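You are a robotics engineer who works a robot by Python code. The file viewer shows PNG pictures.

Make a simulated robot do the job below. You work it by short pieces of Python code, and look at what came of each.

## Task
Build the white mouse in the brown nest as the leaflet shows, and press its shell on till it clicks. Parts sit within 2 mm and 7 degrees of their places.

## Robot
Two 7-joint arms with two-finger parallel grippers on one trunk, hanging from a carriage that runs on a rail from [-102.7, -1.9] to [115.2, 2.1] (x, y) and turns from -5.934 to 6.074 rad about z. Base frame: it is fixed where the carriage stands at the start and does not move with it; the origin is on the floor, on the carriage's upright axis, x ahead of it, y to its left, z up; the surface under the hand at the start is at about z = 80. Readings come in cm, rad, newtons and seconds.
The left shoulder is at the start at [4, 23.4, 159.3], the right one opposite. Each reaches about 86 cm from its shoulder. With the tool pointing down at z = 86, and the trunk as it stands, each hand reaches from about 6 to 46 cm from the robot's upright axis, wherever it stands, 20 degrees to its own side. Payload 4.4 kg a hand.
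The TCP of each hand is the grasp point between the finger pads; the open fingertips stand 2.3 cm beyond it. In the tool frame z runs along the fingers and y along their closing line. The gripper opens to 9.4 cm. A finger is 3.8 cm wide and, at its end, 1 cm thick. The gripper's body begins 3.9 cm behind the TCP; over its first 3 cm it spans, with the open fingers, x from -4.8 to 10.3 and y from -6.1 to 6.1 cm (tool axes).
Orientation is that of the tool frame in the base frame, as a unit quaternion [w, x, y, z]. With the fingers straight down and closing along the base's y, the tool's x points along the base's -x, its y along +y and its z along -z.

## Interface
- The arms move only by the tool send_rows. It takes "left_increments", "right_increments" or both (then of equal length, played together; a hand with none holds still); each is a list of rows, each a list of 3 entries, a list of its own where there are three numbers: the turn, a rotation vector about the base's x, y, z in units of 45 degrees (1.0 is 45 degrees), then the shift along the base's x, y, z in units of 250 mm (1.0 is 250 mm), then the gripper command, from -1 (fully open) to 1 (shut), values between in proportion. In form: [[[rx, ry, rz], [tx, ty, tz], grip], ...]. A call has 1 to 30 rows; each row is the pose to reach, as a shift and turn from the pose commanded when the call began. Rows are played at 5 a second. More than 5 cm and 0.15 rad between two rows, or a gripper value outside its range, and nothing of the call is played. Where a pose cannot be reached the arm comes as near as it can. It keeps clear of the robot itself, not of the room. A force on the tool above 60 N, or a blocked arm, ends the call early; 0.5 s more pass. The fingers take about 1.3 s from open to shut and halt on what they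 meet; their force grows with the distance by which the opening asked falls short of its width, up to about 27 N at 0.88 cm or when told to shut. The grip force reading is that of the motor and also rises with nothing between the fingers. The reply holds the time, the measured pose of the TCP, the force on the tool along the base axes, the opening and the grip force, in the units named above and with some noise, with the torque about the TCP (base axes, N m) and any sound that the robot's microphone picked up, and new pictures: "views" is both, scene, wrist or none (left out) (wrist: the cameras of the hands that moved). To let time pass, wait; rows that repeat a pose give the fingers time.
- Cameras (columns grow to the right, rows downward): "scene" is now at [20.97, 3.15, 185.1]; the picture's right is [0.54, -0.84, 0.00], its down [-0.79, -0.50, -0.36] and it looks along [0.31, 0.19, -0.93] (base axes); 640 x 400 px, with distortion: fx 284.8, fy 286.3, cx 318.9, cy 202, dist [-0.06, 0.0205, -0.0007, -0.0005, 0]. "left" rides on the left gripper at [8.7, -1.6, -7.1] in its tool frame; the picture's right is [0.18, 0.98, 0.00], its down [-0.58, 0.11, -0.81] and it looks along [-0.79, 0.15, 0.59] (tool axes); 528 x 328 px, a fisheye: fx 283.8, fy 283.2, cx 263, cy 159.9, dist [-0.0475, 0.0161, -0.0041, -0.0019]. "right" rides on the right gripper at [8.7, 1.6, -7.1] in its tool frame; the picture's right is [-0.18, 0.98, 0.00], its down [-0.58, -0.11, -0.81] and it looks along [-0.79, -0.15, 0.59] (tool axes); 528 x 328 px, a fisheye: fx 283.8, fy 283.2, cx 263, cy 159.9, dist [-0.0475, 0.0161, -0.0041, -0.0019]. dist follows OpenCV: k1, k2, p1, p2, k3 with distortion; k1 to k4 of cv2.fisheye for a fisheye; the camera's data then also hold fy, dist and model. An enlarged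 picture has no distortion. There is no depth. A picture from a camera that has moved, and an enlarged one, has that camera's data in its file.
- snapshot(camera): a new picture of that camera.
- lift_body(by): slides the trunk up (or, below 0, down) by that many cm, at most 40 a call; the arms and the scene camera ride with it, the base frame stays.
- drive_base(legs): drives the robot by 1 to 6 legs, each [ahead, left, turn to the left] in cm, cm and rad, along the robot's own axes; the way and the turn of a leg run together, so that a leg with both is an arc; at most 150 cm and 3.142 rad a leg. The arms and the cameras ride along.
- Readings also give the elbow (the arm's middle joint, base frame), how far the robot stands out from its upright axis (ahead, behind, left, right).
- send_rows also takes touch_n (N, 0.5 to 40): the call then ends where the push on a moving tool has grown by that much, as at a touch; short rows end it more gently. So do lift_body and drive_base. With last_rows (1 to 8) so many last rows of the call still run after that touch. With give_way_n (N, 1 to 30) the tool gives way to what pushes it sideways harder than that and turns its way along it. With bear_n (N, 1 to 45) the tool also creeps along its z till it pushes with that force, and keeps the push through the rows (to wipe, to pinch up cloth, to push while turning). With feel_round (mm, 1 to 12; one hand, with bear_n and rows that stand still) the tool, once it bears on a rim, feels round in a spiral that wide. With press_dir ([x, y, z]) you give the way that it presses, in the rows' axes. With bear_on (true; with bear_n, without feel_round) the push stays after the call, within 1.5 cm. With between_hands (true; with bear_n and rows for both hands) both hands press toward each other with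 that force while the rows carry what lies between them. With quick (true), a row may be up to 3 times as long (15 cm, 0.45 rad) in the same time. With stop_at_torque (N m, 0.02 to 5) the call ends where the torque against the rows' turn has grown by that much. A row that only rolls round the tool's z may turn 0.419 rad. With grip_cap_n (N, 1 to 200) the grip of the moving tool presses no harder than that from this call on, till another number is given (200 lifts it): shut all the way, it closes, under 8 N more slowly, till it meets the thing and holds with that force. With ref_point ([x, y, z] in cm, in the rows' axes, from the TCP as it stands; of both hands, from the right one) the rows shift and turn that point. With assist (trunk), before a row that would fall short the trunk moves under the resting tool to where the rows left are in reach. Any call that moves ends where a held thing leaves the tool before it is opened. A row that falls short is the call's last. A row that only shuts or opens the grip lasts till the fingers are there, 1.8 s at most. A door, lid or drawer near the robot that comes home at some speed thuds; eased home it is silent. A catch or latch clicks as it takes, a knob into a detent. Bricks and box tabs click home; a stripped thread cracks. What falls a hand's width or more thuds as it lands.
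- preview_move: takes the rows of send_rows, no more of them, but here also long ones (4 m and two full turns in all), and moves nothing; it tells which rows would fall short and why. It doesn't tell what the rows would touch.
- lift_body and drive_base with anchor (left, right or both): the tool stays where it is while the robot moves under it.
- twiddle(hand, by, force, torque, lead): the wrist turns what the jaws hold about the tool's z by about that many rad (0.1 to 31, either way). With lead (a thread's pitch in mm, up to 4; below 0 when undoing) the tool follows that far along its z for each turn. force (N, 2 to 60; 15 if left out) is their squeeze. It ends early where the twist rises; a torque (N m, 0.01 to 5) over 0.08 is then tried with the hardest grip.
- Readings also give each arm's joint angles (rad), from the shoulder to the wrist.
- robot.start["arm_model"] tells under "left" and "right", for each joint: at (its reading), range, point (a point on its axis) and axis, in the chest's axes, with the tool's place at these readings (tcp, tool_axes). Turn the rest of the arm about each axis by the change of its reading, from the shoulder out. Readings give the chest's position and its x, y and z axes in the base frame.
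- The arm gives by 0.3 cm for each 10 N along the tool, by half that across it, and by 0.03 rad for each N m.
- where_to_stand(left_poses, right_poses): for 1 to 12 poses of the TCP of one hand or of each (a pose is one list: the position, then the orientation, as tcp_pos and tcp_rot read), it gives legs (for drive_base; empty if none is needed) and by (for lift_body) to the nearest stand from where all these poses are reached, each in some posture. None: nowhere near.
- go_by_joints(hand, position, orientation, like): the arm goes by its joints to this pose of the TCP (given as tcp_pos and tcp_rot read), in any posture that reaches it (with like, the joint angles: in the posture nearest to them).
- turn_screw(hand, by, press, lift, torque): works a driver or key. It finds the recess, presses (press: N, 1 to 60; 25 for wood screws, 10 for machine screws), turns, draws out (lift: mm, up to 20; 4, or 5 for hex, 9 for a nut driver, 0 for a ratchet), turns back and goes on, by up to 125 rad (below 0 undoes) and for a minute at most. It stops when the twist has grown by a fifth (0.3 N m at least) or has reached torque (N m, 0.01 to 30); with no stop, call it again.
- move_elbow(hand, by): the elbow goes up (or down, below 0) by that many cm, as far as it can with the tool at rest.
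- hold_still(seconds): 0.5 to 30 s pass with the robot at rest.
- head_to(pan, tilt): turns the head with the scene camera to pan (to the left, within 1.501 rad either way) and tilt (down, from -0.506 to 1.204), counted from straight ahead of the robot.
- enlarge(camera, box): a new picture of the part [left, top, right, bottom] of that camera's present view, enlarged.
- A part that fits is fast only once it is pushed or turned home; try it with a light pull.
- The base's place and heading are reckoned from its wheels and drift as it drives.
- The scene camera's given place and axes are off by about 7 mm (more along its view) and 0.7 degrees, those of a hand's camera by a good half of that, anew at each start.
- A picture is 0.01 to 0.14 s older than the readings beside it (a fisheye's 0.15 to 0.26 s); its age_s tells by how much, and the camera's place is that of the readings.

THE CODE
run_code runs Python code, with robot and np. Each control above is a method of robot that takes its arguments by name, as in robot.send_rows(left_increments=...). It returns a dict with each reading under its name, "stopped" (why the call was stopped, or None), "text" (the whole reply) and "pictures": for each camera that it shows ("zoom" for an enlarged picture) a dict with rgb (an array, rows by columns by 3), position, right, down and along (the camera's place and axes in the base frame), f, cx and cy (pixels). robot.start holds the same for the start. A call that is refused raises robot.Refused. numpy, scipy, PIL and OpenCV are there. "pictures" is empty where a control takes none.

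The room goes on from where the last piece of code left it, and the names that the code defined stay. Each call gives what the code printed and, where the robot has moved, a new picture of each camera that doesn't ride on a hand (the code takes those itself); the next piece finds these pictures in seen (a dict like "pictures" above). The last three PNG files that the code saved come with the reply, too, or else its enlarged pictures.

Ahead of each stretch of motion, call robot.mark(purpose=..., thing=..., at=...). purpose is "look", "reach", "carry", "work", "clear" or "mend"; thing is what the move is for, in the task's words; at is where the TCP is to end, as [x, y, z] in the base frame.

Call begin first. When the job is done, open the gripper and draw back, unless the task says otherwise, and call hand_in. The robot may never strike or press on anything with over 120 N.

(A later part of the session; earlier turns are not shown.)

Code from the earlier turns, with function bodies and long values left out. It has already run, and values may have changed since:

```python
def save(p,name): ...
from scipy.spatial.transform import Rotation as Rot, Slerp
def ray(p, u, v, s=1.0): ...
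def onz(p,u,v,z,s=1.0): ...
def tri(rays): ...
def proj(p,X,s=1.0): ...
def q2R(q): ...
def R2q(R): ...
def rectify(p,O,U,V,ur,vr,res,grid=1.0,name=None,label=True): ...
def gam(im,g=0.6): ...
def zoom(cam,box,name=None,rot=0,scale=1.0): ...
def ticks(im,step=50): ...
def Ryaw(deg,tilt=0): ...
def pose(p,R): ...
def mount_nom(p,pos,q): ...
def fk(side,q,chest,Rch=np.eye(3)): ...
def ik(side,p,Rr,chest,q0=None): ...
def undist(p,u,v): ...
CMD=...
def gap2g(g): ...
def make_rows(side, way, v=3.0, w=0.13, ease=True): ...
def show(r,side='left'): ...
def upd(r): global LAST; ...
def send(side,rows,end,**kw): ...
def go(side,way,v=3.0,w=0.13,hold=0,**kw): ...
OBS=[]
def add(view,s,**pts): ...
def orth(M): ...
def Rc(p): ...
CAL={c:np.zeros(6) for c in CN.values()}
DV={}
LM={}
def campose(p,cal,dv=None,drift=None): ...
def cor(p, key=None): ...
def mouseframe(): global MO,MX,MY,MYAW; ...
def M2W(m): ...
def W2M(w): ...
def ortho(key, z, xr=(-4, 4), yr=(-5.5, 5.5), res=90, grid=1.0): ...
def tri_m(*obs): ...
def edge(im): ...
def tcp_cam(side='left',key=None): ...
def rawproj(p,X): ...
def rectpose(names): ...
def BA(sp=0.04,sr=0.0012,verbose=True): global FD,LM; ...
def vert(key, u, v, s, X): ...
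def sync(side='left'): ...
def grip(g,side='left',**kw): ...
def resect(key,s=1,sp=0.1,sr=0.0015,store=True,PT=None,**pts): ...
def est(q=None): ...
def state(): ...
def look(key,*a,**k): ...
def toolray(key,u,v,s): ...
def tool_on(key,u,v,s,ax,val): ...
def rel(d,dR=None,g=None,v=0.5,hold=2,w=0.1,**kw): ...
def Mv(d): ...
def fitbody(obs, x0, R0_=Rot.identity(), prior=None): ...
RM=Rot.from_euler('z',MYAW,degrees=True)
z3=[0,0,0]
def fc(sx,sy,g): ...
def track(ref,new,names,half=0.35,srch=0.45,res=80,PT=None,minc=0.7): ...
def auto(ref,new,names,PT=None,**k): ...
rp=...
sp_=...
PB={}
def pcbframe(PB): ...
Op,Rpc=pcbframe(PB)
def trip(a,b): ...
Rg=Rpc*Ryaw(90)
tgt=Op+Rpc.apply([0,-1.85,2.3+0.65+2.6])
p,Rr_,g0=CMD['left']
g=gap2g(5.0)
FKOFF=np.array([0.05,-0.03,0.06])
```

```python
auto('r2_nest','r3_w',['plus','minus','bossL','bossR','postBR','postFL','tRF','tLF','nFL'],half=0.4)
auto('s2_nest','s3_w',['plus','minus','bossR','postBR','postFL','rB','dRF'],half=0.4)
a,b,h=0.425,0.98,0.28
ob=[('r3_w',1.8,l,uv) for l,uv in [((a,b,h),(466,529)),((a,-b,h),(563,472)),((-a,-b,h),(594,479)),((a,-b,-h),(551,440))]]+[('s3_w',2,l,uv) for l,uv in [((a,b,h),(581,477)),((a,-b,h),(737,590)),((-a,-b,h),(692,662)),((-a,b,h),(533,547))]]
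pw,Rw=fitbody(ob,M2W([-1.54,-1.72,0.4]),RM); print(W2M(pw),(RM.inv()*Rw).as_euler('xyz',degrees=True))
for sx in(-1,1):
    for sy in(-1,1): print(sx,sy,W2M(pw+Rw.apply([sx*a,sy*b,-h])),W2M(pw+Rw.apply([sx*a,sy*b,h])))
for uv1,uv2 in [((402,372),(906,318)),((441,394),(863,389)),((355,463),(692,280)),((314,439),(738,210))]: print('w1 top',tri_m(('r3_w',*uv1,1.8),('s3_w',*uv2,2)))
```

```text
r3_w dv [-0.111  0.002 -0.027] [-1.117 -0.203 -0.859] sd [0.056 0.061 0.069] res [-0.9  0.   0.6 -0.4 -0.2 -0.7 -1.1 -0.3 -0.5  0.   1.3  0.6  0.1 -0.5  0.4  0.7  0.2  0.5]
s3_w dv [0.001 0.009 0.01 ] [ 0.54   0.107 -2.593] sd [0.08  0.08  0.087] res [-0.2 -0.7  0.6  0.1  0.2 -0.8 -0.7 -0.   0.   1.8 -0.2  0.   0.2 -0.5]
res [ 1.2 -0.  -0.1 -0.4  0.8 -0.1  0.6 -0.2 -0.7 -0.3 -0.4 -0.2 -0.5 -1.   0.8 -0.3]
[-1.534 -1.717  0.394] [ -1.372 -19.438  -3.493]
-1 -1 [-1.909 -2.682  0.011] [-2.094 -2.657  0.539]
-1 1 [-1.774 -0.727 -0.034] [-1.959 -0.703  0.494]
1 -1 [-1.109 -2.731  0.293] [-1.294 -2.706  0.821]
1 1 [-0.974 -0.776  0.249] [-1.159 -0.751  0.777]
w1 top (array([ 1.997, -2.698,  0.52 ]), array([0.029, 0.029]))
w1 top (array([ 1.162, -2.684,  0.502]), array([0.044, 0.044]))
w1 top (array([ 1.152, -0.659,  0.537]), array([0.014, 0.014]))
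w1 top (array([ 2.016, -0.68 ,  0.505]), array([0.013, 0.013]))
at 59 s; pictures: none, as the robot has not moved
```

```python
Rn=Ryaw(MYAW-90,-10); cornT=np.array([1.88,2.0,2.3])
tgt=M2W([-0.62,-0.95,0.95])-Rn.apply(cornT)
robot.mark(purpose='mend',thing='second weight',at=(tgt-[0,0,0.5]).tolist())
p,Rr_,g0=CMD['left']; g=gap2g(4.0)
r=go('left',[(p+[0.5,0.3,1.0],Rr_,g),(tgt+[-0.3,-0.2,1.5],Rn,g),(tgt,Rn,g)],v=1.6,hold=4,grip_cap_n=12)
P,R=state(); print(W2M(P+R.apply(cornT)))
look('l23_n',M2W([-0.3,-0.5,0]),3.8,'a.png',1.6)
P,R=auto('l19_n','l23_n',['plus','minus','rF','rB','postBR'],half=0.3); print(W2M(P+R.apply(cornT)))
```

```text
t 62.1 stop None pos [52.5, 12.02, 85.2] F [0.2, 0.1, -0.7] T [0.01, 0.0, -0.01] gap 3.93 gf 0.0 elb [35.28, 40.16, 112.8] chest [23.05, 0.39, 145.28]
  extra {'left_mean force': [0.1, -0.01, -0.27], 'right_mean force': [-0.18, 0.32, -0.04], "left joints allow a turn about the tool's z of": [3.665, -3.316]}
fk [52.517 11.959 85.273] -cmd [ 0.094 -0.122 -0.014] rot mrad [-3.2 -3.2 11.4] | cam-fk [-0.195  0.027 -0.006] [ 1.2  1.8 -2.3] read-fk [-0.017  0.061 -0.073]
[-0.537 -1.06   0.938]
l23_n dv [ 0.181  0.014 -0.097] [ 0.112 -0.599 -0.967] sd [0.018 0.021 0.029] res [ 1.2 -0.2 -1.2  0.8  1.1  0.5  0.2 -0.9 -1.2 -0.3]
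[-0.555 -1.023  0.834]
at 62 s; pictures: scene, a.png
```

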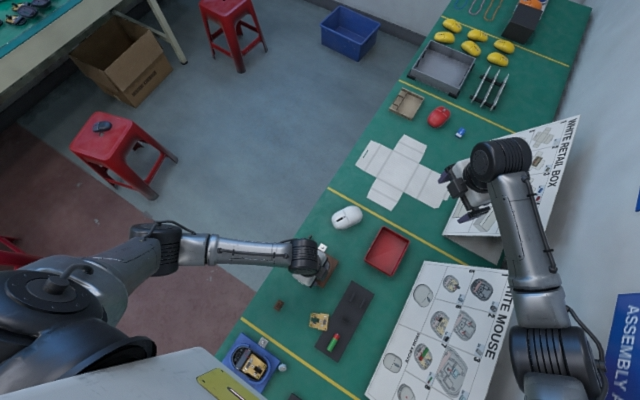

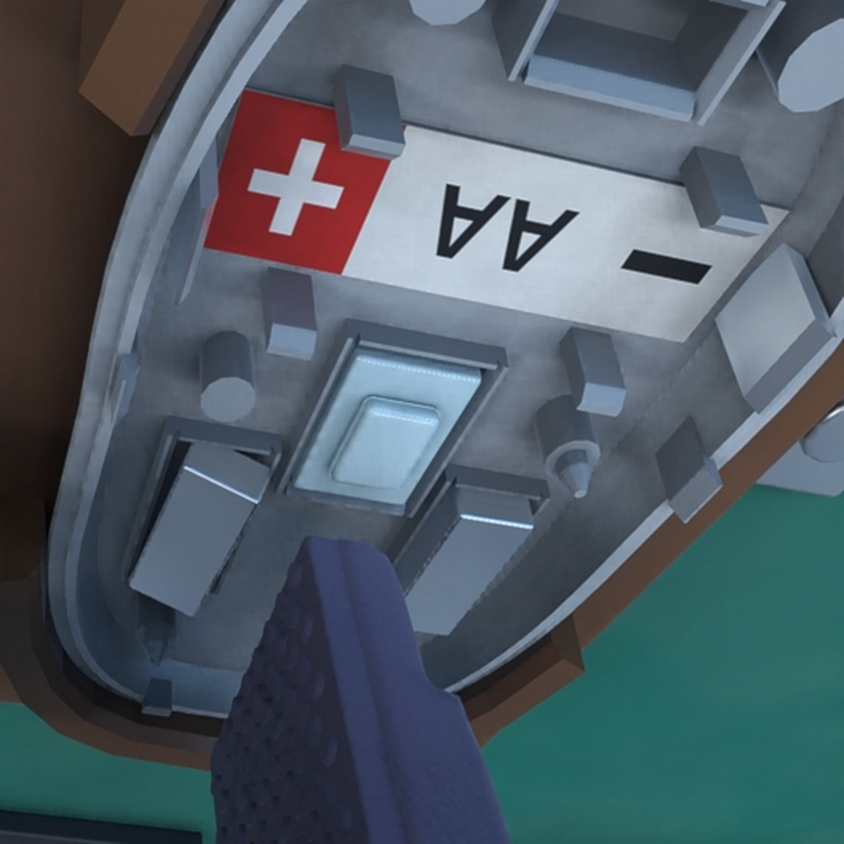

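```python
FKOFF=FKOFF+P-est()[0]
r=rel(Mv([0,0.06,-0.41]),v=0.2,hold=2)
P,R=state(); c=W2M(P+R.apply([1.88,0,2.3])); print(c)
if 0.33<c[2]<0.52:
    gp=2*(-1.15-c[0]); print(gp); g=gap2g(gp)
    r=send('left',[[z3,z3,g]]*4,[CMD['left'][0],CMD['left'][1],g],grip_cap_n=6)
look('l24_n',M2W([-0.6,-1.2,0.2]),2.6,'a.png',1.4)
```

```text
t 63.4 stop None pos [52.26, 12.08, 84.83] F [-0.1, 0.7, 0.0] T [0.02, -0.03, -0.01] gap 3.93 gf 0.0 elb [34.96, 40.26, 112.58] chest [23.05, 0.39, 145.28]
  extra {'left_mean force': [-0.31, 0.13, 0.37], 'right_mean force': [-0.46, -0.09, 0.25], "left joints allow a turn about the tool's z of": [3.665, -3.316]}
fk [52.352 12.088 84.747] -cmd [-0.07  -0.053 -0.13 ] rot mrad [-2.1 -2.  12.5] | cam-fk [-0.073  0.005 -0.017] [ 1.9  0.5 -4.7] read-fk [-0.092 -0.008  0.083]
[-2.704 -0.948  0.407]
3.1073797545543167
t 65.0 stop None pos [52.24, 12.09, 84.83] F [0.9, 0.0, 0.0] T [-0.01, 0.04, -0.01] gap 3.13 gf 0.2 elb [35.28, 40.07, 112.59] chest [23.05, 0.39, 145.28]
  extra {'left_mean force': [-0.08, 0.12, -0.07], 'right_mean force': [0.17, -0.14, 0.1], "left joints allow a turn about the tool's z of": [3.665, -3.316]}
at 65 s; pictures: scene, a.png
```

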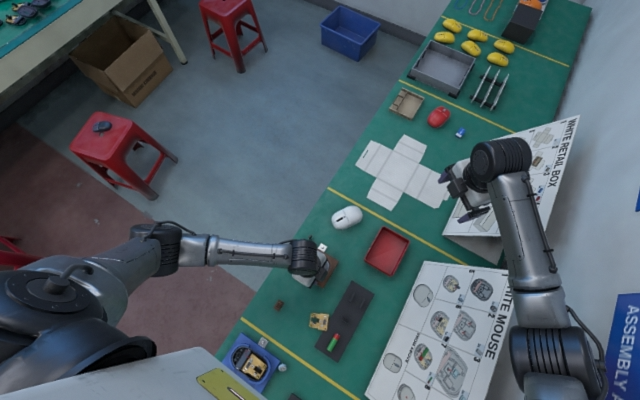

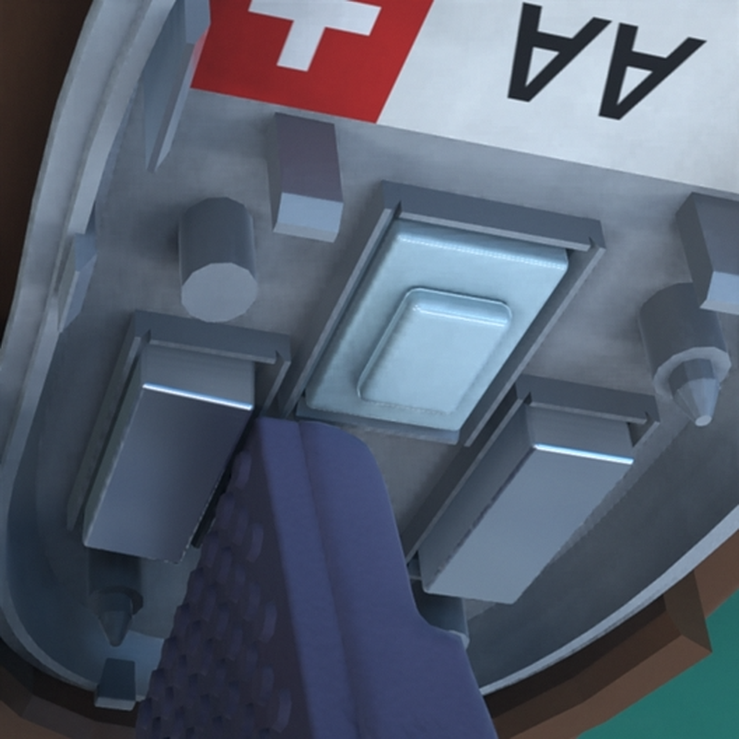

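```python
def addp(view,s,d): add(view,s,**{'p_'+k:v for k,v in d.items()})
rp.update(d1=(348,328),d2=(345,363),d3=(314,396),d4=(291,422),d5=(445,448),d6=(495,457),d7=(471,544))
addp('r_pcb',1.5,{k:(791-u,791-v) for k,(u,v) in rp.items()}); addp('s_pcb',1.5,sp_)
addp('s2_pcb',1.6,dict(hFR=(374,159),hBL=(624,506),swR=(313,152),swL=(272,423),cBR=(710,157),cBL=(659,553),cMR=(510,125),cML=(453,515),btn=(517,323),d1=(367,444),d2=(426,436),d3=(487,474),d4=(533,499),d5=(543,249),d6=(546,169),d7=(683,183),eFI=(327,337),eBI=(400,347),eBO=(395,385),eFO=(321,374),kFO=(356,203),kFI=(353,227),kBO=(415,211),kBI=(412,236),iBL=(635,410),iBR=(652,279),iFR=(588,270),iFL=(569,402),fL=(238,439),fR=(286,128)))
addp('l22_pcb',2.2,dict(hBL=(318,778),hFR=(835,447),swL=(399,312),swR=(867,391),cBL=(262,816),cBR=(771,879),cMR=(854,641),cML=(277,556),btn=(563,688),d1=(379,430),d2=(397,522),d3=(347,609),d4=(316,670),d5=(671,688),d6=(783,693),d7=(741,852),eFI=(545,485),eFO=(482,478),eBI=(527,598),eBO=(464,592),kFO=(769,505),kFI=(729,502),kBO=(744,599),kBI=(707,595),iBL=(443,822),iBR=(618,843),iFR=(636,772),iFL=(454,747),fL=(370,192),fR=(915,289)))
# nest wall top corners at the front, for views from the front
add('l13_n',2,nv1=(331,110),nv2=(205,147),nv3=(122,225),nv0=(574,134),nw1=(800,195),nw2=(904,269))
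add('r2_nest',2.4,nv1=(748,567),nv2=(671,573),nv0=(858,621)) if False else None
import time; t=time.time()
zt=LM['nFL'][2]
for n,uv in dict(a=(331,110),b=(205,147),c=(122,225),d=(574,134),e=(800,195),f=(904,269),g=(78,350)).items(): print(n,W2M(onz(cor('l13_n'),*uv,zt,2)))
for n in ('nv1','nv2','nv3'): print(n,W2M(LM[n]))
OBS[:]=[o for o in OBS if not(o[0]=='l13_n' and o[1] in('nv1','nv2','nv3','nv0','nw1','nw2'))]
```

```text
a [ 1.59  -5.857  0.92 ]
b [ 2.432 -5.455  0.92 ]
c [ 3.061 -4.784  0.92 ]
d [-0.006 -5.991  0.92 ]
e [-1.593 -5.858  0.92 ]
f [-2.461 -5.459  0.92 ]
g [ 3.533 -3.694  0.92 ]
nv1 [ 2.438 -5.47   0.92 ]
nv2 [ 3.073 -4.797  0.918]
nv3 [ 3.524 -3.809  0.918]
at 65 s; pictures: none, as the robot has not moved
```

```python
add('l13_n',2,nv1=(205,147),nv2=(122,225))
t=time.time(); BA(sp=0.07,sr=0.0012,verbose=False); print(time.time()-t,CAL['left'],FD,MO,MYAW,DV['l22'])
def extra_lm():
    zt=LM['nFL'][2]
    for n,uv in dict(na=(331,110),nd=(574,134),ne=(800,195),nf=(904,269)).items(): LM[n]=onz(cor('l13_n'),*uv,zt,2)
extra_lm()
PB={k[2:]:v for k,v in LM.items() if k.startswith('p_')}
Op,Rpc=pcbframe(PB); print(Op,Rpc.as_euler('xyz',degrees=True))
PL={k:Rpc.inv().apply(PB[k]-Op) for k in PB}
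print('; '.join('%s %s'%(k,np.round(v,2)) for k,v in PL.items()))
P22,R22=tcp_cam('left','l22_pcb'); print(P22)
```

```text
3.177067518234253 [-0.022  0.038  0.431  0.003  0.004  0.004] [-0.043  0.034 -0.002] [54.975 14.545 81.74 ] 1.1614281192893927 [ 0.023  0.01   0.069 -0.    -0.001  0.   ]
[42.563  2.008 80.672] [   5.981   -2.129 -156.172]
btn [-0.01 -1.27  0.42]; cBL [2.22 0.8  0.01]; cBR [-2.25  0.75  0.  ]; cML [ 2.23 -1.74 -0.02]; cMR [-2.23 -1.77 -0.03]; d1 [ 1.6  -2.91  0.05]; d2 [ 1.4  -2.21  0.04]; d3 [ 1.7  -1.41  0.04]; d4 [ 1.89 -0.8   0.04]; d5 [-0.91 -1.13  0.03]; d6 [-1.81 -1.23  0.01]; d7 [-1.91  0.47  0.01]; eBI [ 0.48 -2.54  1.18]; eBO [ 0.91 -2.53  1.21]; eFI [ 0.51 -3.44  1.23]; eFO [ 0.93 -3.43  1.27]; fL [ 1.81 -4.49  0.03]; fR [-1.78 -4.51  0.01]; hBL [1.79 0.29 0.02]; hFR [-1.6  -3.35  0.03]; iBL [0.72 0.3  0.34]; iBR [-0.76  0.28  0.32]; iFL [ 0.75 -0.51  0.36]; iFR [-0.74 -0.51  0.35]; kBI [-0.78 -2.63  0.96]; kBO [-1.05 -2.64  0.94]; kFI [-0.76 -3.36  0.96]; kFO [-1.03 -3.38  0.94]; swL [ 1.56 -4.03  0.55]; swR [-1.55 -4.05  0.53]
[41.737  4.269 85.941]
at 65 s; pictures: none, as the robot has not moved
```

```python
Rg=Rpc*Ryaw(90-0.15); tg=Op+Rpc.apply([-0.05,-1.68,2.3+0.66]); th=tg+Rpc.apply([0,0,3.2])
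robot.mark(purpose='reach',thing='circuit board',at=tg.tolist())
p,Rr_,g0=CMD['left']; g=gap2g(3.8); g2=gap2g(3.0)
rows,end=make_rows('left',[(p+[0,0,1.8],Rr_,g),(p+[-1.5,-1,3],Rr_,g),(th+[0.3,0.2,0.8],Rg,g2),(th,Rg,g2),(tg,Rg,g2)],v=1.3)
r=send('left',[[z3,z3,g]]+rows+[rows[-1]]*3,end,grip_cap_n=12)
FKOFF=np.array([0,0.02,0.08]); P,R=state()
look('l25_pcb',Op+Rpc.apply([0,-2,0.3]),3.5,'a.png',1.4)
P,R=auto('l22_pcb','l25_pcb',['p_swL','p_swR','p_btn','p_fL','p_fR','p_eFI','p_iBL','p_iBR'],half=0.3); print(Rpc.inv().apply(P-Op),(R*(Rpc*Ryaw(90)).inv()).as_rotvec()*1e3)
look('r3_25',M2W([0,-0.5,0.3]),5,'b.png',1.4)
```

```text
t 69.6 stop None pos [41.76, 3.81, 83.37] F [-0.6, 0.4, 0.0] T [0.0, -0.03, 0.0] gap 2.98 gf 0.1 elb [27.84, 33.6, 109.18] chest [23.05, 0.39, 145.28]
  extra {'left_mean force': [0.21, -0.14, 0.02], 'right_mean force': [0.09, -0.21, -0.17], "left joints allow a turn about the tool's z of": [4.189, -2.269]}
fk [41.695  3.917 83.418] -cmd [-0.208  0.037 -0.018] rot mrad [0.7 2.2 4.4] | cam-fk [ 0.159 -0.075 -0.077] [-0.5 -0.2 -2.8] read-fk [ 0.065 -0.107 -0.048]
lost p_eFI 0.63
l25_pcb dv [-0.09   0.044  0.146] [-1.243 -0.443 -0.589] sd [0.018 0.018 0.024] res [ 0.5 -0.4 -0.3 -0.4  0.1 -0.5  0.7 -0.3 -0.4 -0.4 -0.1  1.3 -0.9  1.1]
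[ 0.084 -1.726  3.023] [-0.951  1.243 -1.564]
at 70 s; pictures: scene, a.png, b.png
```

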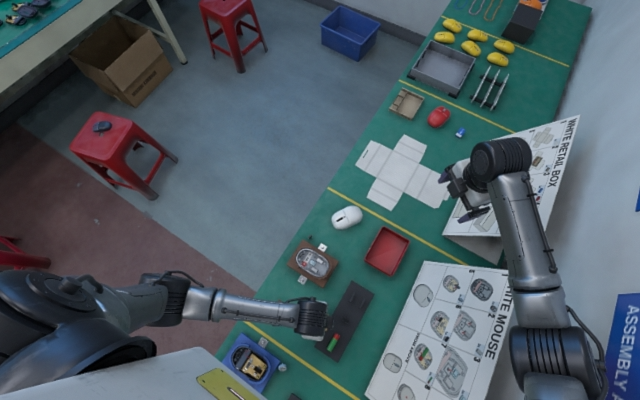

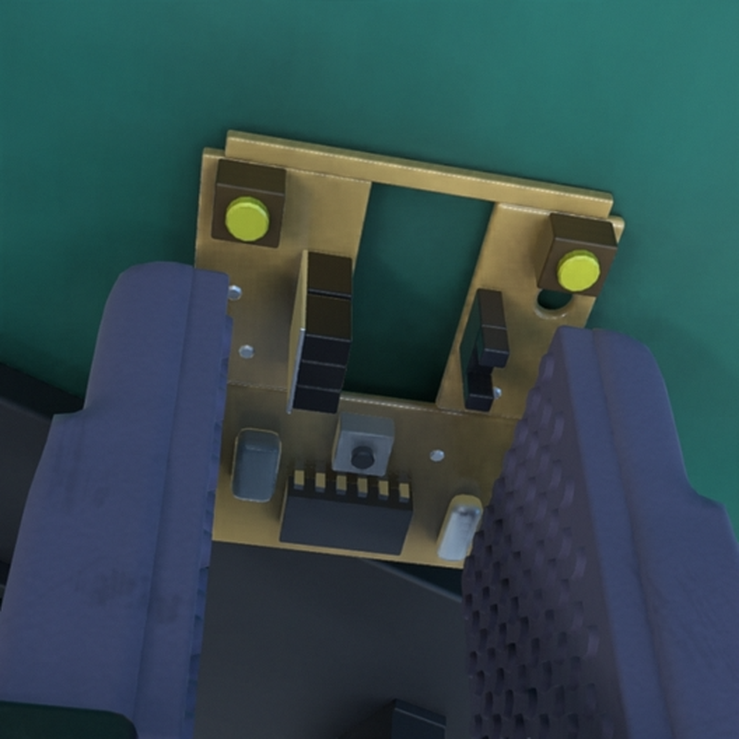

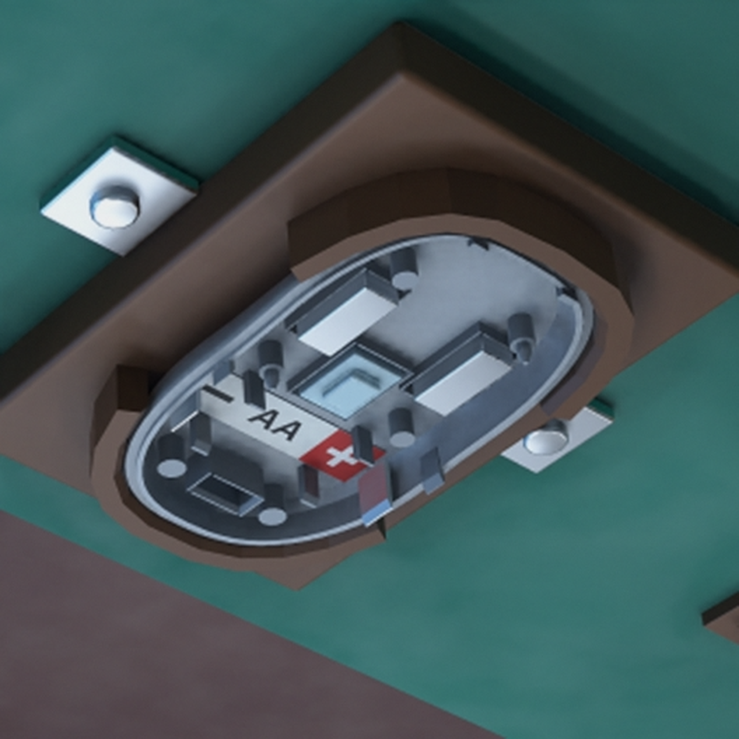

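```python
d=Rpc.apply([-0.11,0.02,-0.16]); dd=(d/25).tolist()
r=send('left',[[z3,dd,g2],[z3,dd,g2],[z3,dd,1.0],[z3,dd,1.0]],[CMD['left'][0]+d,CMD['left'][1],1.0],grip_cap_n=12)
P,R=state()
look('l26_pcb',Op+Rpc.apply([0,-2,0.3]),3.5,'a.png',1.6)
P,R=auto('l25_pcb','l26_pcb',['p_swL','p_swR','p_btn','p_fL','p_fR','p_eFI','p_iBR','p_iFR','p_hFR'],half=0.28); print(Rpc.inv().apply(P-Op),(R*(Rpc*Ryaw(90)).inv()).as_rotvec()*1e3)
```

```text
t 71.4 stop None pos [42.02, 3.81, 83.29] F [0.0, -0.5, -0.3] T [-0.01, 0.02, 0.0] gap 1.99 gf 10.7 elb [28.09, 33.63, 108.93] chest [23.05, 0.39, 145.28]
  extra {'left_mean force': [-0.06, -0.24, -0.12], 'right_mean force': [0.07, -0.04, -0.06], "left joints allow a turn about the tool's z of": [4.189, -2.269]}
fk [41.875  3.97  83.15 ] -cmd [-0.138  0.082 -0.125] rot mrad [2.9 3.4 4.7] | cam-fk [ 0.016 -0.061  0.054] [-0.7 -1.2 -2.1] read-fk [ 0.145 -0.16   0.14 ]
l26_pcb dv [ 0.01  -0.047  0.048] [-0.5    0.451  1.094] sd [0.017 0.018 0.023] res [-0.2  0.3 -0.3 -0.3  0.2  0.4 -0.2  0.4 -0.2 -0.4  0.2  0.2  0.2  0.5  0.3 -0.4 -0.1 -0.6]
[-0.054 -1.683  2.778] [1.705 2.315 1.121]
at 71 s; pictures: scene, a.png
```

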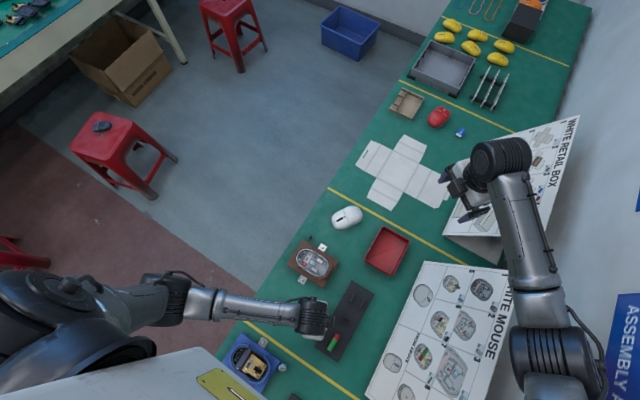

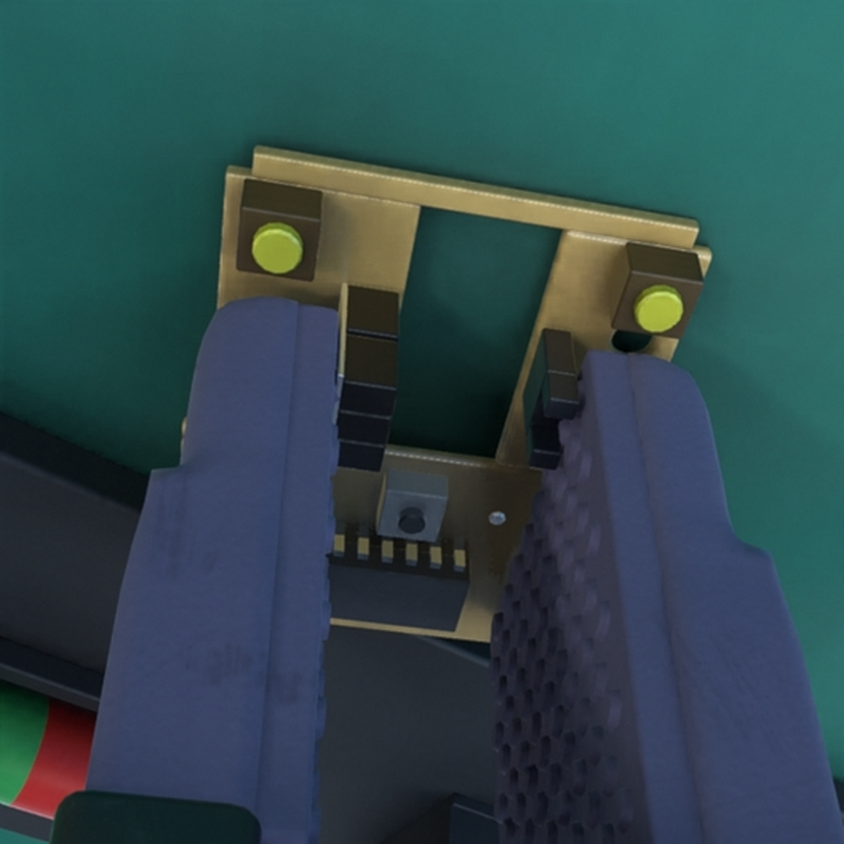

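```python
P26,R26=P,R
Rp=Ryaw(MYAW+90-0.1); tgt=M2W([-0.054,-1.683,1.6+2.778])+[0.08,0,0.08]
robot.mark(purpose='carry',thing='circuit board',at=M2W([-0.054,-1.683,0.765+2.778]).tolist())
p,Rr_,_=CMD['left']
way=[(p+[0,0,1.5],Rr_,1),(p+[0.8,0.5,4.3],Ryaw(-45),1),(tgt+[0,0,1.3],Rp,1),(tgt,Rp,1)]
rows,end=make_rows('left',way,1.4,0.145); print(len(rows),robot.preview_move(left_increments=rows)['text'])
r=send('left',rows+[rows[-1]]*4,end)
FKOFF=np.array([0.1,-0.01,0.0]); state()
look('l27_n',M2W([0,-2.5,0.8]),4.5,'a.png',2); look('r4_27',M2W([0,-1,0.8]),5,'b.png',1.8)
```

```text
23 every row is in reach
t 77.1 stop None pos [54.78, 12.96, 86.25] F [0.9, 0.2, -0.7] T [0.02, 0.02, -0.03] gap 1.99 gf 10.4 elb [22.84, 17.0, 108.7] chest [23.05, 0.39, 145.28]
  extra {'left_mean force': [-0.12, -0.27, -0.1], 'right_mean force': [0.26, 0.08, 0.18], "left joints allow a turn about the tool's z of": [6.283, 0.0]}
fk [54.928 12.958 86.058] -cmd [-0.107  0.096 -0.14 ] rot mrad [-1.6 -0.9 10.2] | cam-fk [-0.251  0.065  0.08 ] [-0.5 -1.2 -4.3] read-fk [-0.148  0.002  0.192]
at 77 s; pictures: scene, a.png, b.png
```

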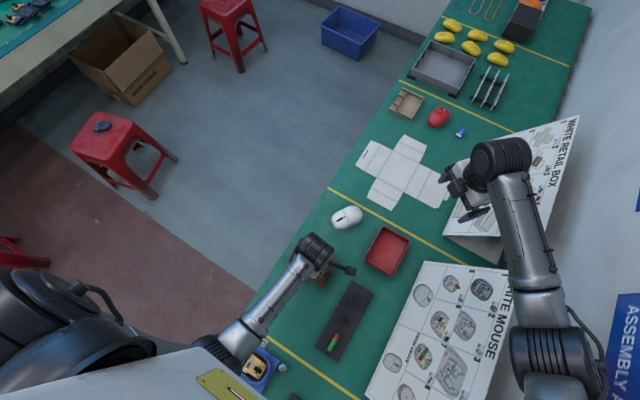

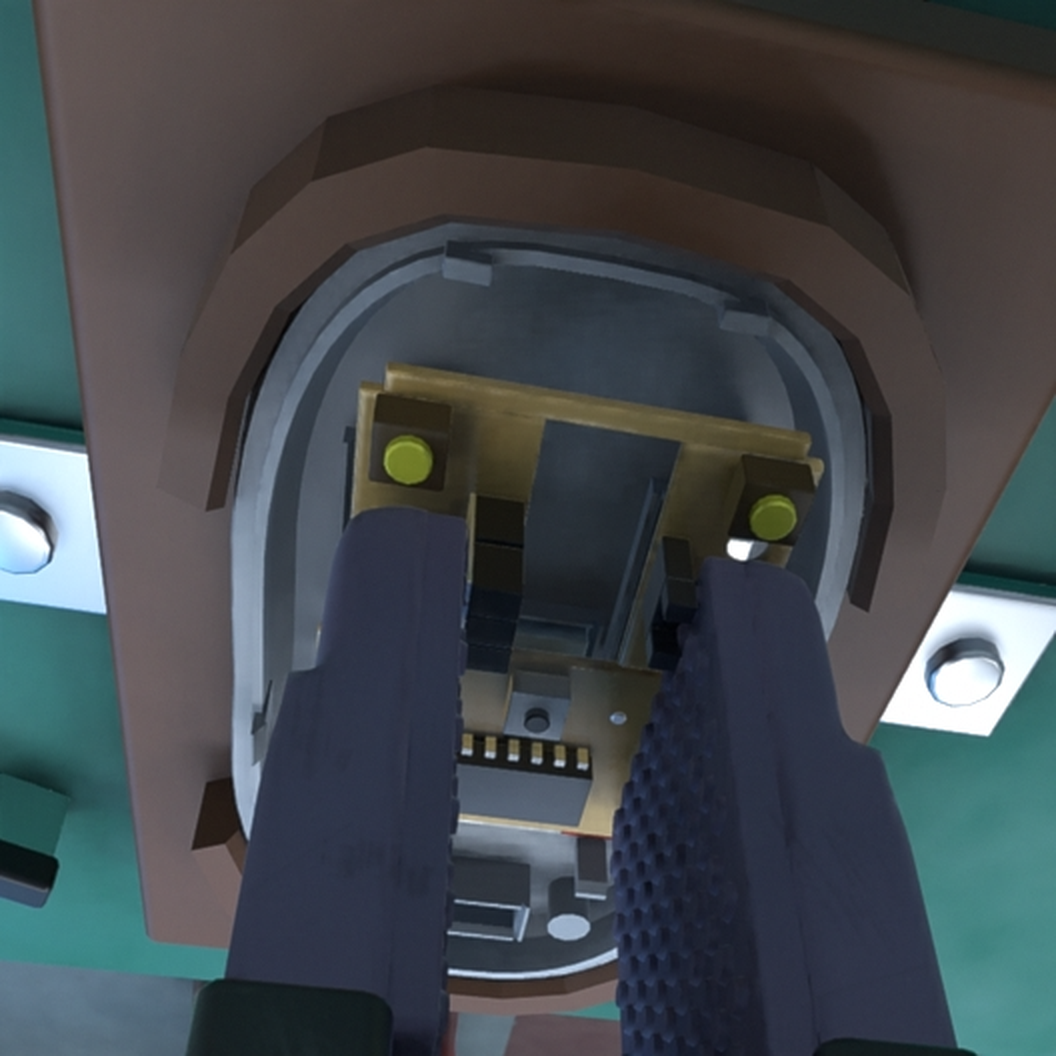

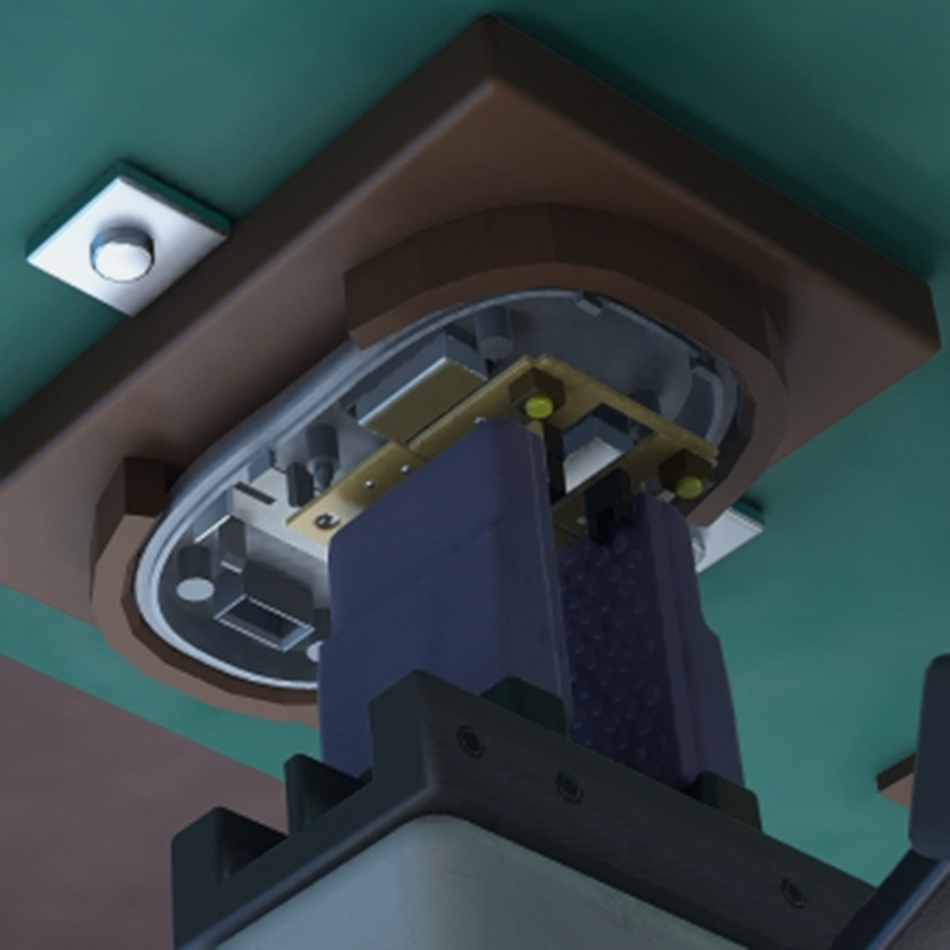

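```python
P,R=resect('l27_n',2,na=(427,146),nd=(630,168),ne=(815,224),nv1=(313,179),nv2=(232,252),nBL=(191,849),bossR=(568,926),dRF=(531,906),dRB=(520,943),tRB=(990,736),nFL=(159,486))
print(W2M(P),'fk err',P-est()[0]); FKOFF=FKOFF+P-est()[0]
auto('r2_nest','r4_27',['minus','bossL','tLB','tLF','nFL','nBL','dLB','postFL'],half=0.4)
ob=[('l27_n',2,PL[k],uv) for k,uv in dict(swL=(408,463),swR=(774,519),btn=(537,722),d5=(618,718),fL=(386,372),fR=(812,443),iBR=(581,826),iFR=(593,781)).items()]+[('r4_27',1.8,PL[k],uv) for k,uv in dict(swL=(539,407),swR=(690,488),hBL=(327,521),cBL=(286,525),d4=(371,484),d3=(404,468)).items()]
pb,Rb=fitbody(ob,M2W([0,0,1.6]),RM); print(W2M(pb),(RM.inv()*Rb).as_euler('xyz',degrees=True))
for hname,pin in (('hBL','pinBL'),('hFR','pinFR')): print(hname,W2M(pb+Rb.apply(PL[hname]))-W2M(LM[pin]), 'by grip', W2M(P+R.apply(R26.inv().apply(PB[hname]-P26)))-W2M(LM[pin]))
```

```text
l27_n dv [ 0.112 -0.132  0.094] [-4.334 -2.207 -7.774] sd [0.016 0.012 0.021] res [-1.2 -0.1  2.5  0.2  6.1  0.9 -1.1  0.9 -1.4  0.9  0.2 -0.6 -1.4 -0.7 -3.2 -0.1  0.  -2.4 -2.2 -0.5 -0.6  0.2]
[-0.137 -1.669  4.451] fk err [-0.056 -0.084  0.133]
lost postFL 0.51
r4_27 dv [-0.092  0.007 -0.054] [-0.949  0.029 -0.478] sd [0.064 0.064 0.074] res [-0.8 -0.4 -0.5 -0.5  0.1  0.5  0.9  0.2  0.2  0.6  0.6 -0.2 -0.5 -0.4]
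res [ 0.2 -0.3 -1.4  0.7  0.4  0.3  0.7  0.3  0.9 -0.1 -1.6 -0.2 -0.6 -0.  -0.1 -1.1  0.1  0.2 -0.4  0.3  0.7 -0.  -0.3  0.6  0.2 -0.3  2.   0.2]
[-0.092  0.057  1.65 ] [ 0.314  0.48  -0.101]
hBL [-0.095  0.05   0.566] by grip [-0.068 -0.01   0.6  ]
hFR [-0.094  0.064  0.591] by grip [-0.079  0.015  0.621]
at 77 s; pictures: none, as the robot has not moved
```

```python
P,R=resect('l27_n',2,na=(427,146),nv1=(313,179),nv2=(232,252),nBL=(191,849),tRB=(990,736),nFL=(159,486))
print(W2M(P)); FKOFF=FKOFF+P-est()[0]
for n,uv in dict(bossR=(568,926),dRF=(531,906),dRB=(520,943)).items(): print(n,W2M(onz(cor('l27_n'),*uv,LM[n][2],2))-W2M(LM[n]))
for uv1,uv2 in [((368,247),(442,278)),((423,255),(490,286)),((691,302),(720,330)),((743,308),(767,336))]:
    print(W2M(onz(cor('l13_n'),*uv1,MO[2]+1.0,2)),W2M(onz(cor('l27_n'),*uv2,MO[2]+1.0,2)))
pb,Rb=fitbody(ob,M2W([0,0,1.6]),RM); print(W2M(pb),(RM.inv()*Rb).as_euler('xyz',degrees=True))
for hname,pin in (('hBL','pinBL'),('hFR','pinFR')): print(hname,W2M(pb+Rb.apply(PL[hname]))-W2M(LM[pin]), 'by grip', W2M(P+R.apply(R26.inv().apply(PB[hname]-P26)))-W2M(LM[pin]))
```

```text
l27_n dv [ 0.176 -0.129 -0.019] [ 0.188 -0.628 -3.535] sd [0.017 0.015 0.027] res [ 1.4 -0.8  0.7  0.1 -0.3  0.2 -0.9 -0.3 -1.1  0.5 -0.7  0.2]
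[-0.12  -1.642  4.38 ]
bossR [-0.027 -0.005  0.   ]
dRF [-0.051 -0.029  0.   ]
dRB [-0.014  0.05   0.   ]
[ 1.348 -4.987  1.   ] [ 1.38  -4.943  1.   ]
[ 0.964 -4.996  1.   ] [ 0.989 -4.951  1.   ]
[-0.978 -4.98   1.   ] [-0.959 -4.945  1.   ]
[-1.364 -5.001  1.   ] [-1.363 -4.968  1.   ]
res [-0.2  0.2 -0.2  0.8  0.3  0.8  0.7  0.4  0.2 -0.2 -0.3 -0.6 -0.7  0.2 -0.1 -0.9 -0.2  0.1 -0.6 -0.6  0.5 -0.3 -0.5  0.4 -0.1 -0.5  1.7 -0. ]
[-0.067  0.037  1.65 ] [0.198 0.044 0.017]
hBL [-0.071  0.034  0.579] by grip [-0.064  0.037  0.535]
hFR [-0.062  0.041  0.586] by grip [-0.06   0.048  0.545]
at 77 s; pictures: none, as the robot has not moved
```

```python
HB=(R.inv().apply(pb-P),R.inv()*Rb)
r=rel(Mv([0.07,-0.03,-0.38]),v=0.15,hold=3)
P,R=state(); print('fk board',W2M(P+R.apply(HB[0])))
look('l28_n',M2W([0,-2.5,0.8]),4.5)
NF=['na','nv1','nBL','tRB','bossR','dRF']
P,R=auto('l27_n','l28_n',NF,half=0.35); m=W2M(P+R.apply(HB[0])); print('vis board',m); FKOFF=FKOFF+P-est()[0]
```

```text
t 78.6 stop None pos [54.96, 12.81, 85.83] F [0.4, 0.4, -0.6] T [0.02, 0.0, 0.04] gap 1.99 gf 10.9 elb [22.93, 16.64, 108.59] chest [23.05, 0.39, 145.28]
  extra {'left_mean force': [0.39, -0.36, 0.17], 'right_mean force': [0.18, 0.07, -0.13], "left joints allow a turn about the tool's z of": [6.283, 0.0]}
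fk [55.061 12.833 85.712] -cmd [-0.045  0.    -0.106] rot mrad [-1.2 -1.1  9.4] | cam-fk [-0.082  0.122 -0.094] [ 1.1  0.2 -2.4] read-fk [-0.101 -0.023  0.118]
fk board [ 0.088 -0.032  1.243]
l28_n dv [ 0.01  -0.08   0.018] [-0.304 -0.45   0.835] sd [0.017 0.014 0.027] res [-0.2  0.   0.1  0.1 -0.2  0.4  0.3 -0.5  0.1 -0.1  0.2  0. ]
vis board [0.016 0.01  1.165]
at 79 s; pictures: scene, 240_zoom.png
```

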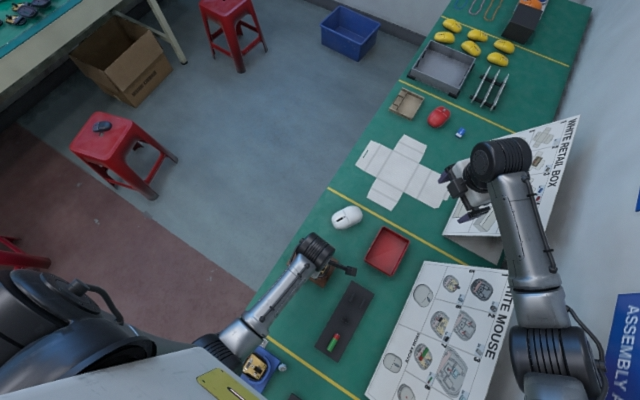

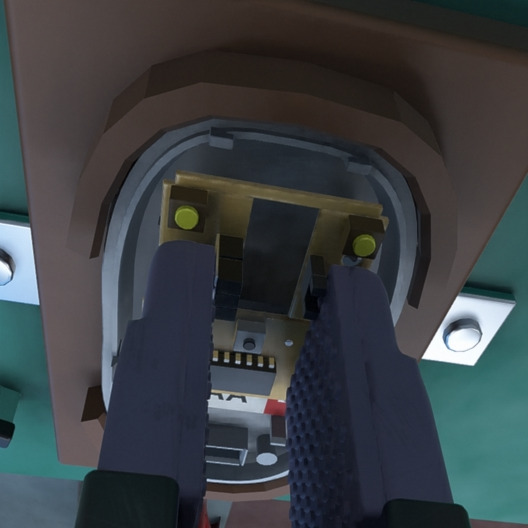

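```python
cm=[CMD['left'][0].copy(),CMD['left'][1]]
r=rel([0,0,-0.48],v=0.08,hold=2,touch_n=3)
if r['stopped']: print(r['text'][:400]); CMD['left'][1]=cm[1]
P,R=state(); print('fk board',W2M(P+R.apply(HB[0])))
look('l29_n',M2W([0,-2.5,0.8]),4.5,'a.png',1.6); look('r4_29',M2W([0,-1,0.8]),4,'b.png',1.6)
P,R=auto('l28_n','l29_n',NF,half=0.35); m=W2M(P+R.apply(HB[0])); print('vis board',m)
```

```text
t 80.8 stop None pos [54.96, 12.81, 85.22] F [-0.6, 0.2, -0.1] T [0.02, 0.01, -0.03] gap 1.99 gf 10.7 elb [23.34, 16.5, 108.35] chest [23.05, 0.39, 145.28]
  extra {'left_mean force': [-0.3, 0.08, -0.07], 'right_mean force': [-0.11, -0.59, -0.14], "left joints allow a turn about the tool's z of": [6.283, 0.0]}
fk [54.895 12.852 85.145] -cmd [-0.21   0.019 -0.192] rot mrad [-1.   0.  10.2] | cam-fk [0.088 0.11  0.076] [-2.3  0.2 -3.5] read-fk [ 0.065 -0.042  0.075]
fk board [-0.082 -0.009  0.677]
l29_n dv [-0.01  -0.103  0.006] [ 0.38  -0.586 -0.18 ] sd [0.017 0.014 0.027] res [ 0.2 -0.4  0.  -0.1  0.1  0.4 -0.7 -0.5  0.   0.4  0.1  0.3]
vis board [ 0.009 -0.006  0.758]
at 81 s; pictures: scene, a.png, b.png
```

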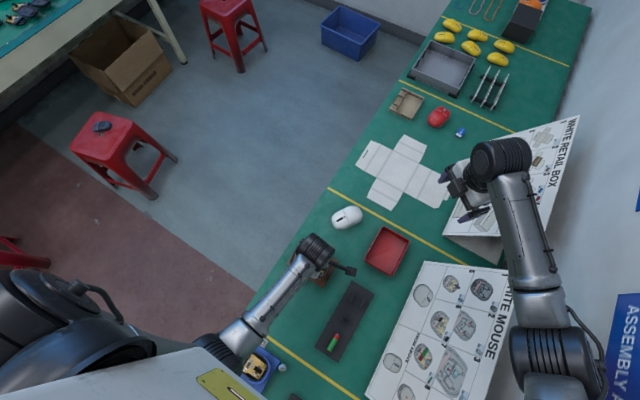

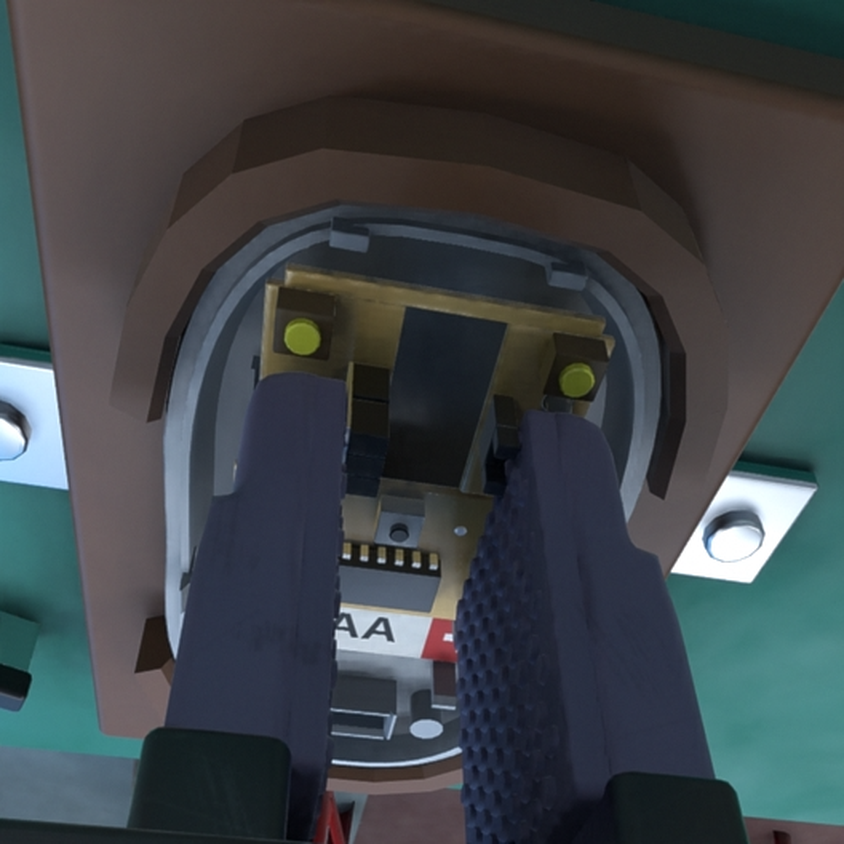

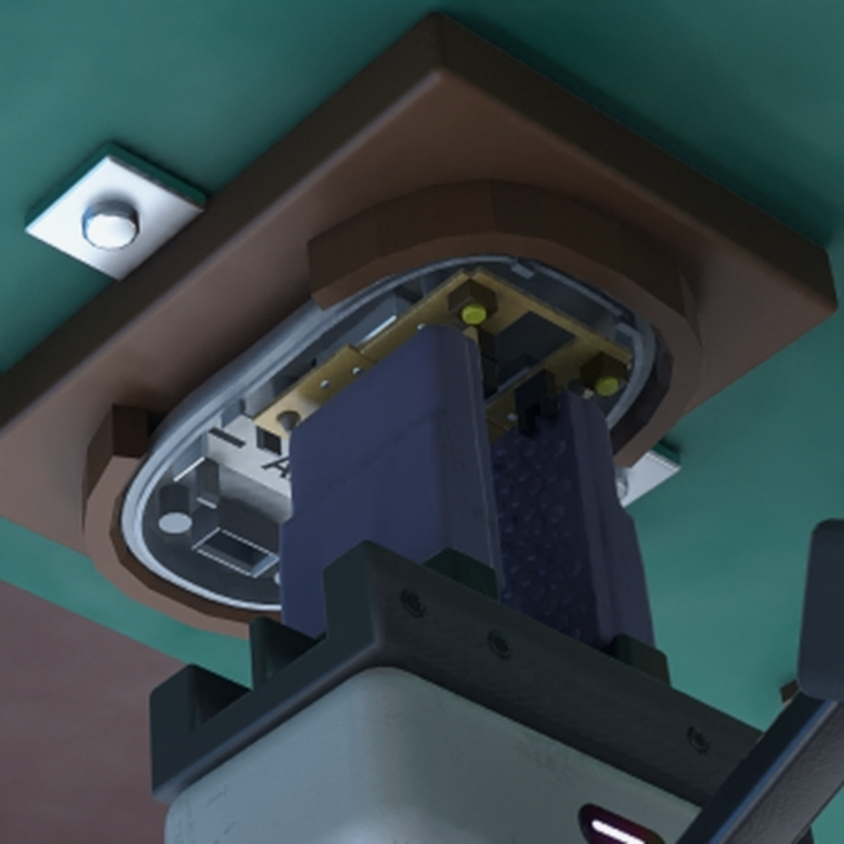

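```python
r=rel([0,0,-0.12],v=0.06,hold=3)
look('l30_n',M2W([0,-2.5,0.8]),4.5); P,R=auto('l29_n','l30_n',NF,half=0.35); print('vis board',W2M(P+R.apply(HB[0])))
robot.mark(purpose='clear',thing='circuit board',at=(P+[0,0,2]).tolist())
r=grip(gap2g(3.2))
w0=onz(cor('s_wheel'),641,400,81,2); print(w0)
look('s4_wheel',w0,3.5,'a.png',1.6); look('r4_wheel',w0,3.5,'b.png',1.4)
```

```text
t 82.3 stop None pos [54.97, 12.81, 85.19] F [0.1, -0.5, 2.8] T [0.0, 0.07, -0.04] gap 1.99 gf 10.9 elb [23.34, 16.5, 108.35] chest [23.05, 0.39, 145.28]
  extra {'left_mean force': [-0.5, -0.13, 2.39], 'right_mean force': [-0.17, -0.06, -0.09], "left joints allow a turn about the tool's z of": [6.283, 0.0]}
l30_n dv [-0.007 -0.103  0.012] [ 0.082 -0.275 -0.512] sd [0.017 0.014 0.027] res [ 0.4  0.   0.  -0.2 -0.4  0.1 -0.3 -0.3  0.   0.3  0.1  0.1]
vis board [ 0.016 -0.011  0.73 ]
t 83.1 stop None pos [54.97, 12.81, 85.18] F [0.0, 0.6, 0.3] T [0.02, -0.03, 0.01] gap 3.17 gf 0.2 elb [23.34, 16.5, 108.35] chest [23.05, 0.39, 145.28]
  extra {'left_mean force': [-0.22, -0.22, 0.71], 'right_mean force': [-0.37, 0.09, -0.32], "left joints allow a turn about the tool's z of": [6.283, 0.0]}
[26.033  5.525 81.   ]
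at 83 s; pictures: scene, a.png, b.png
```

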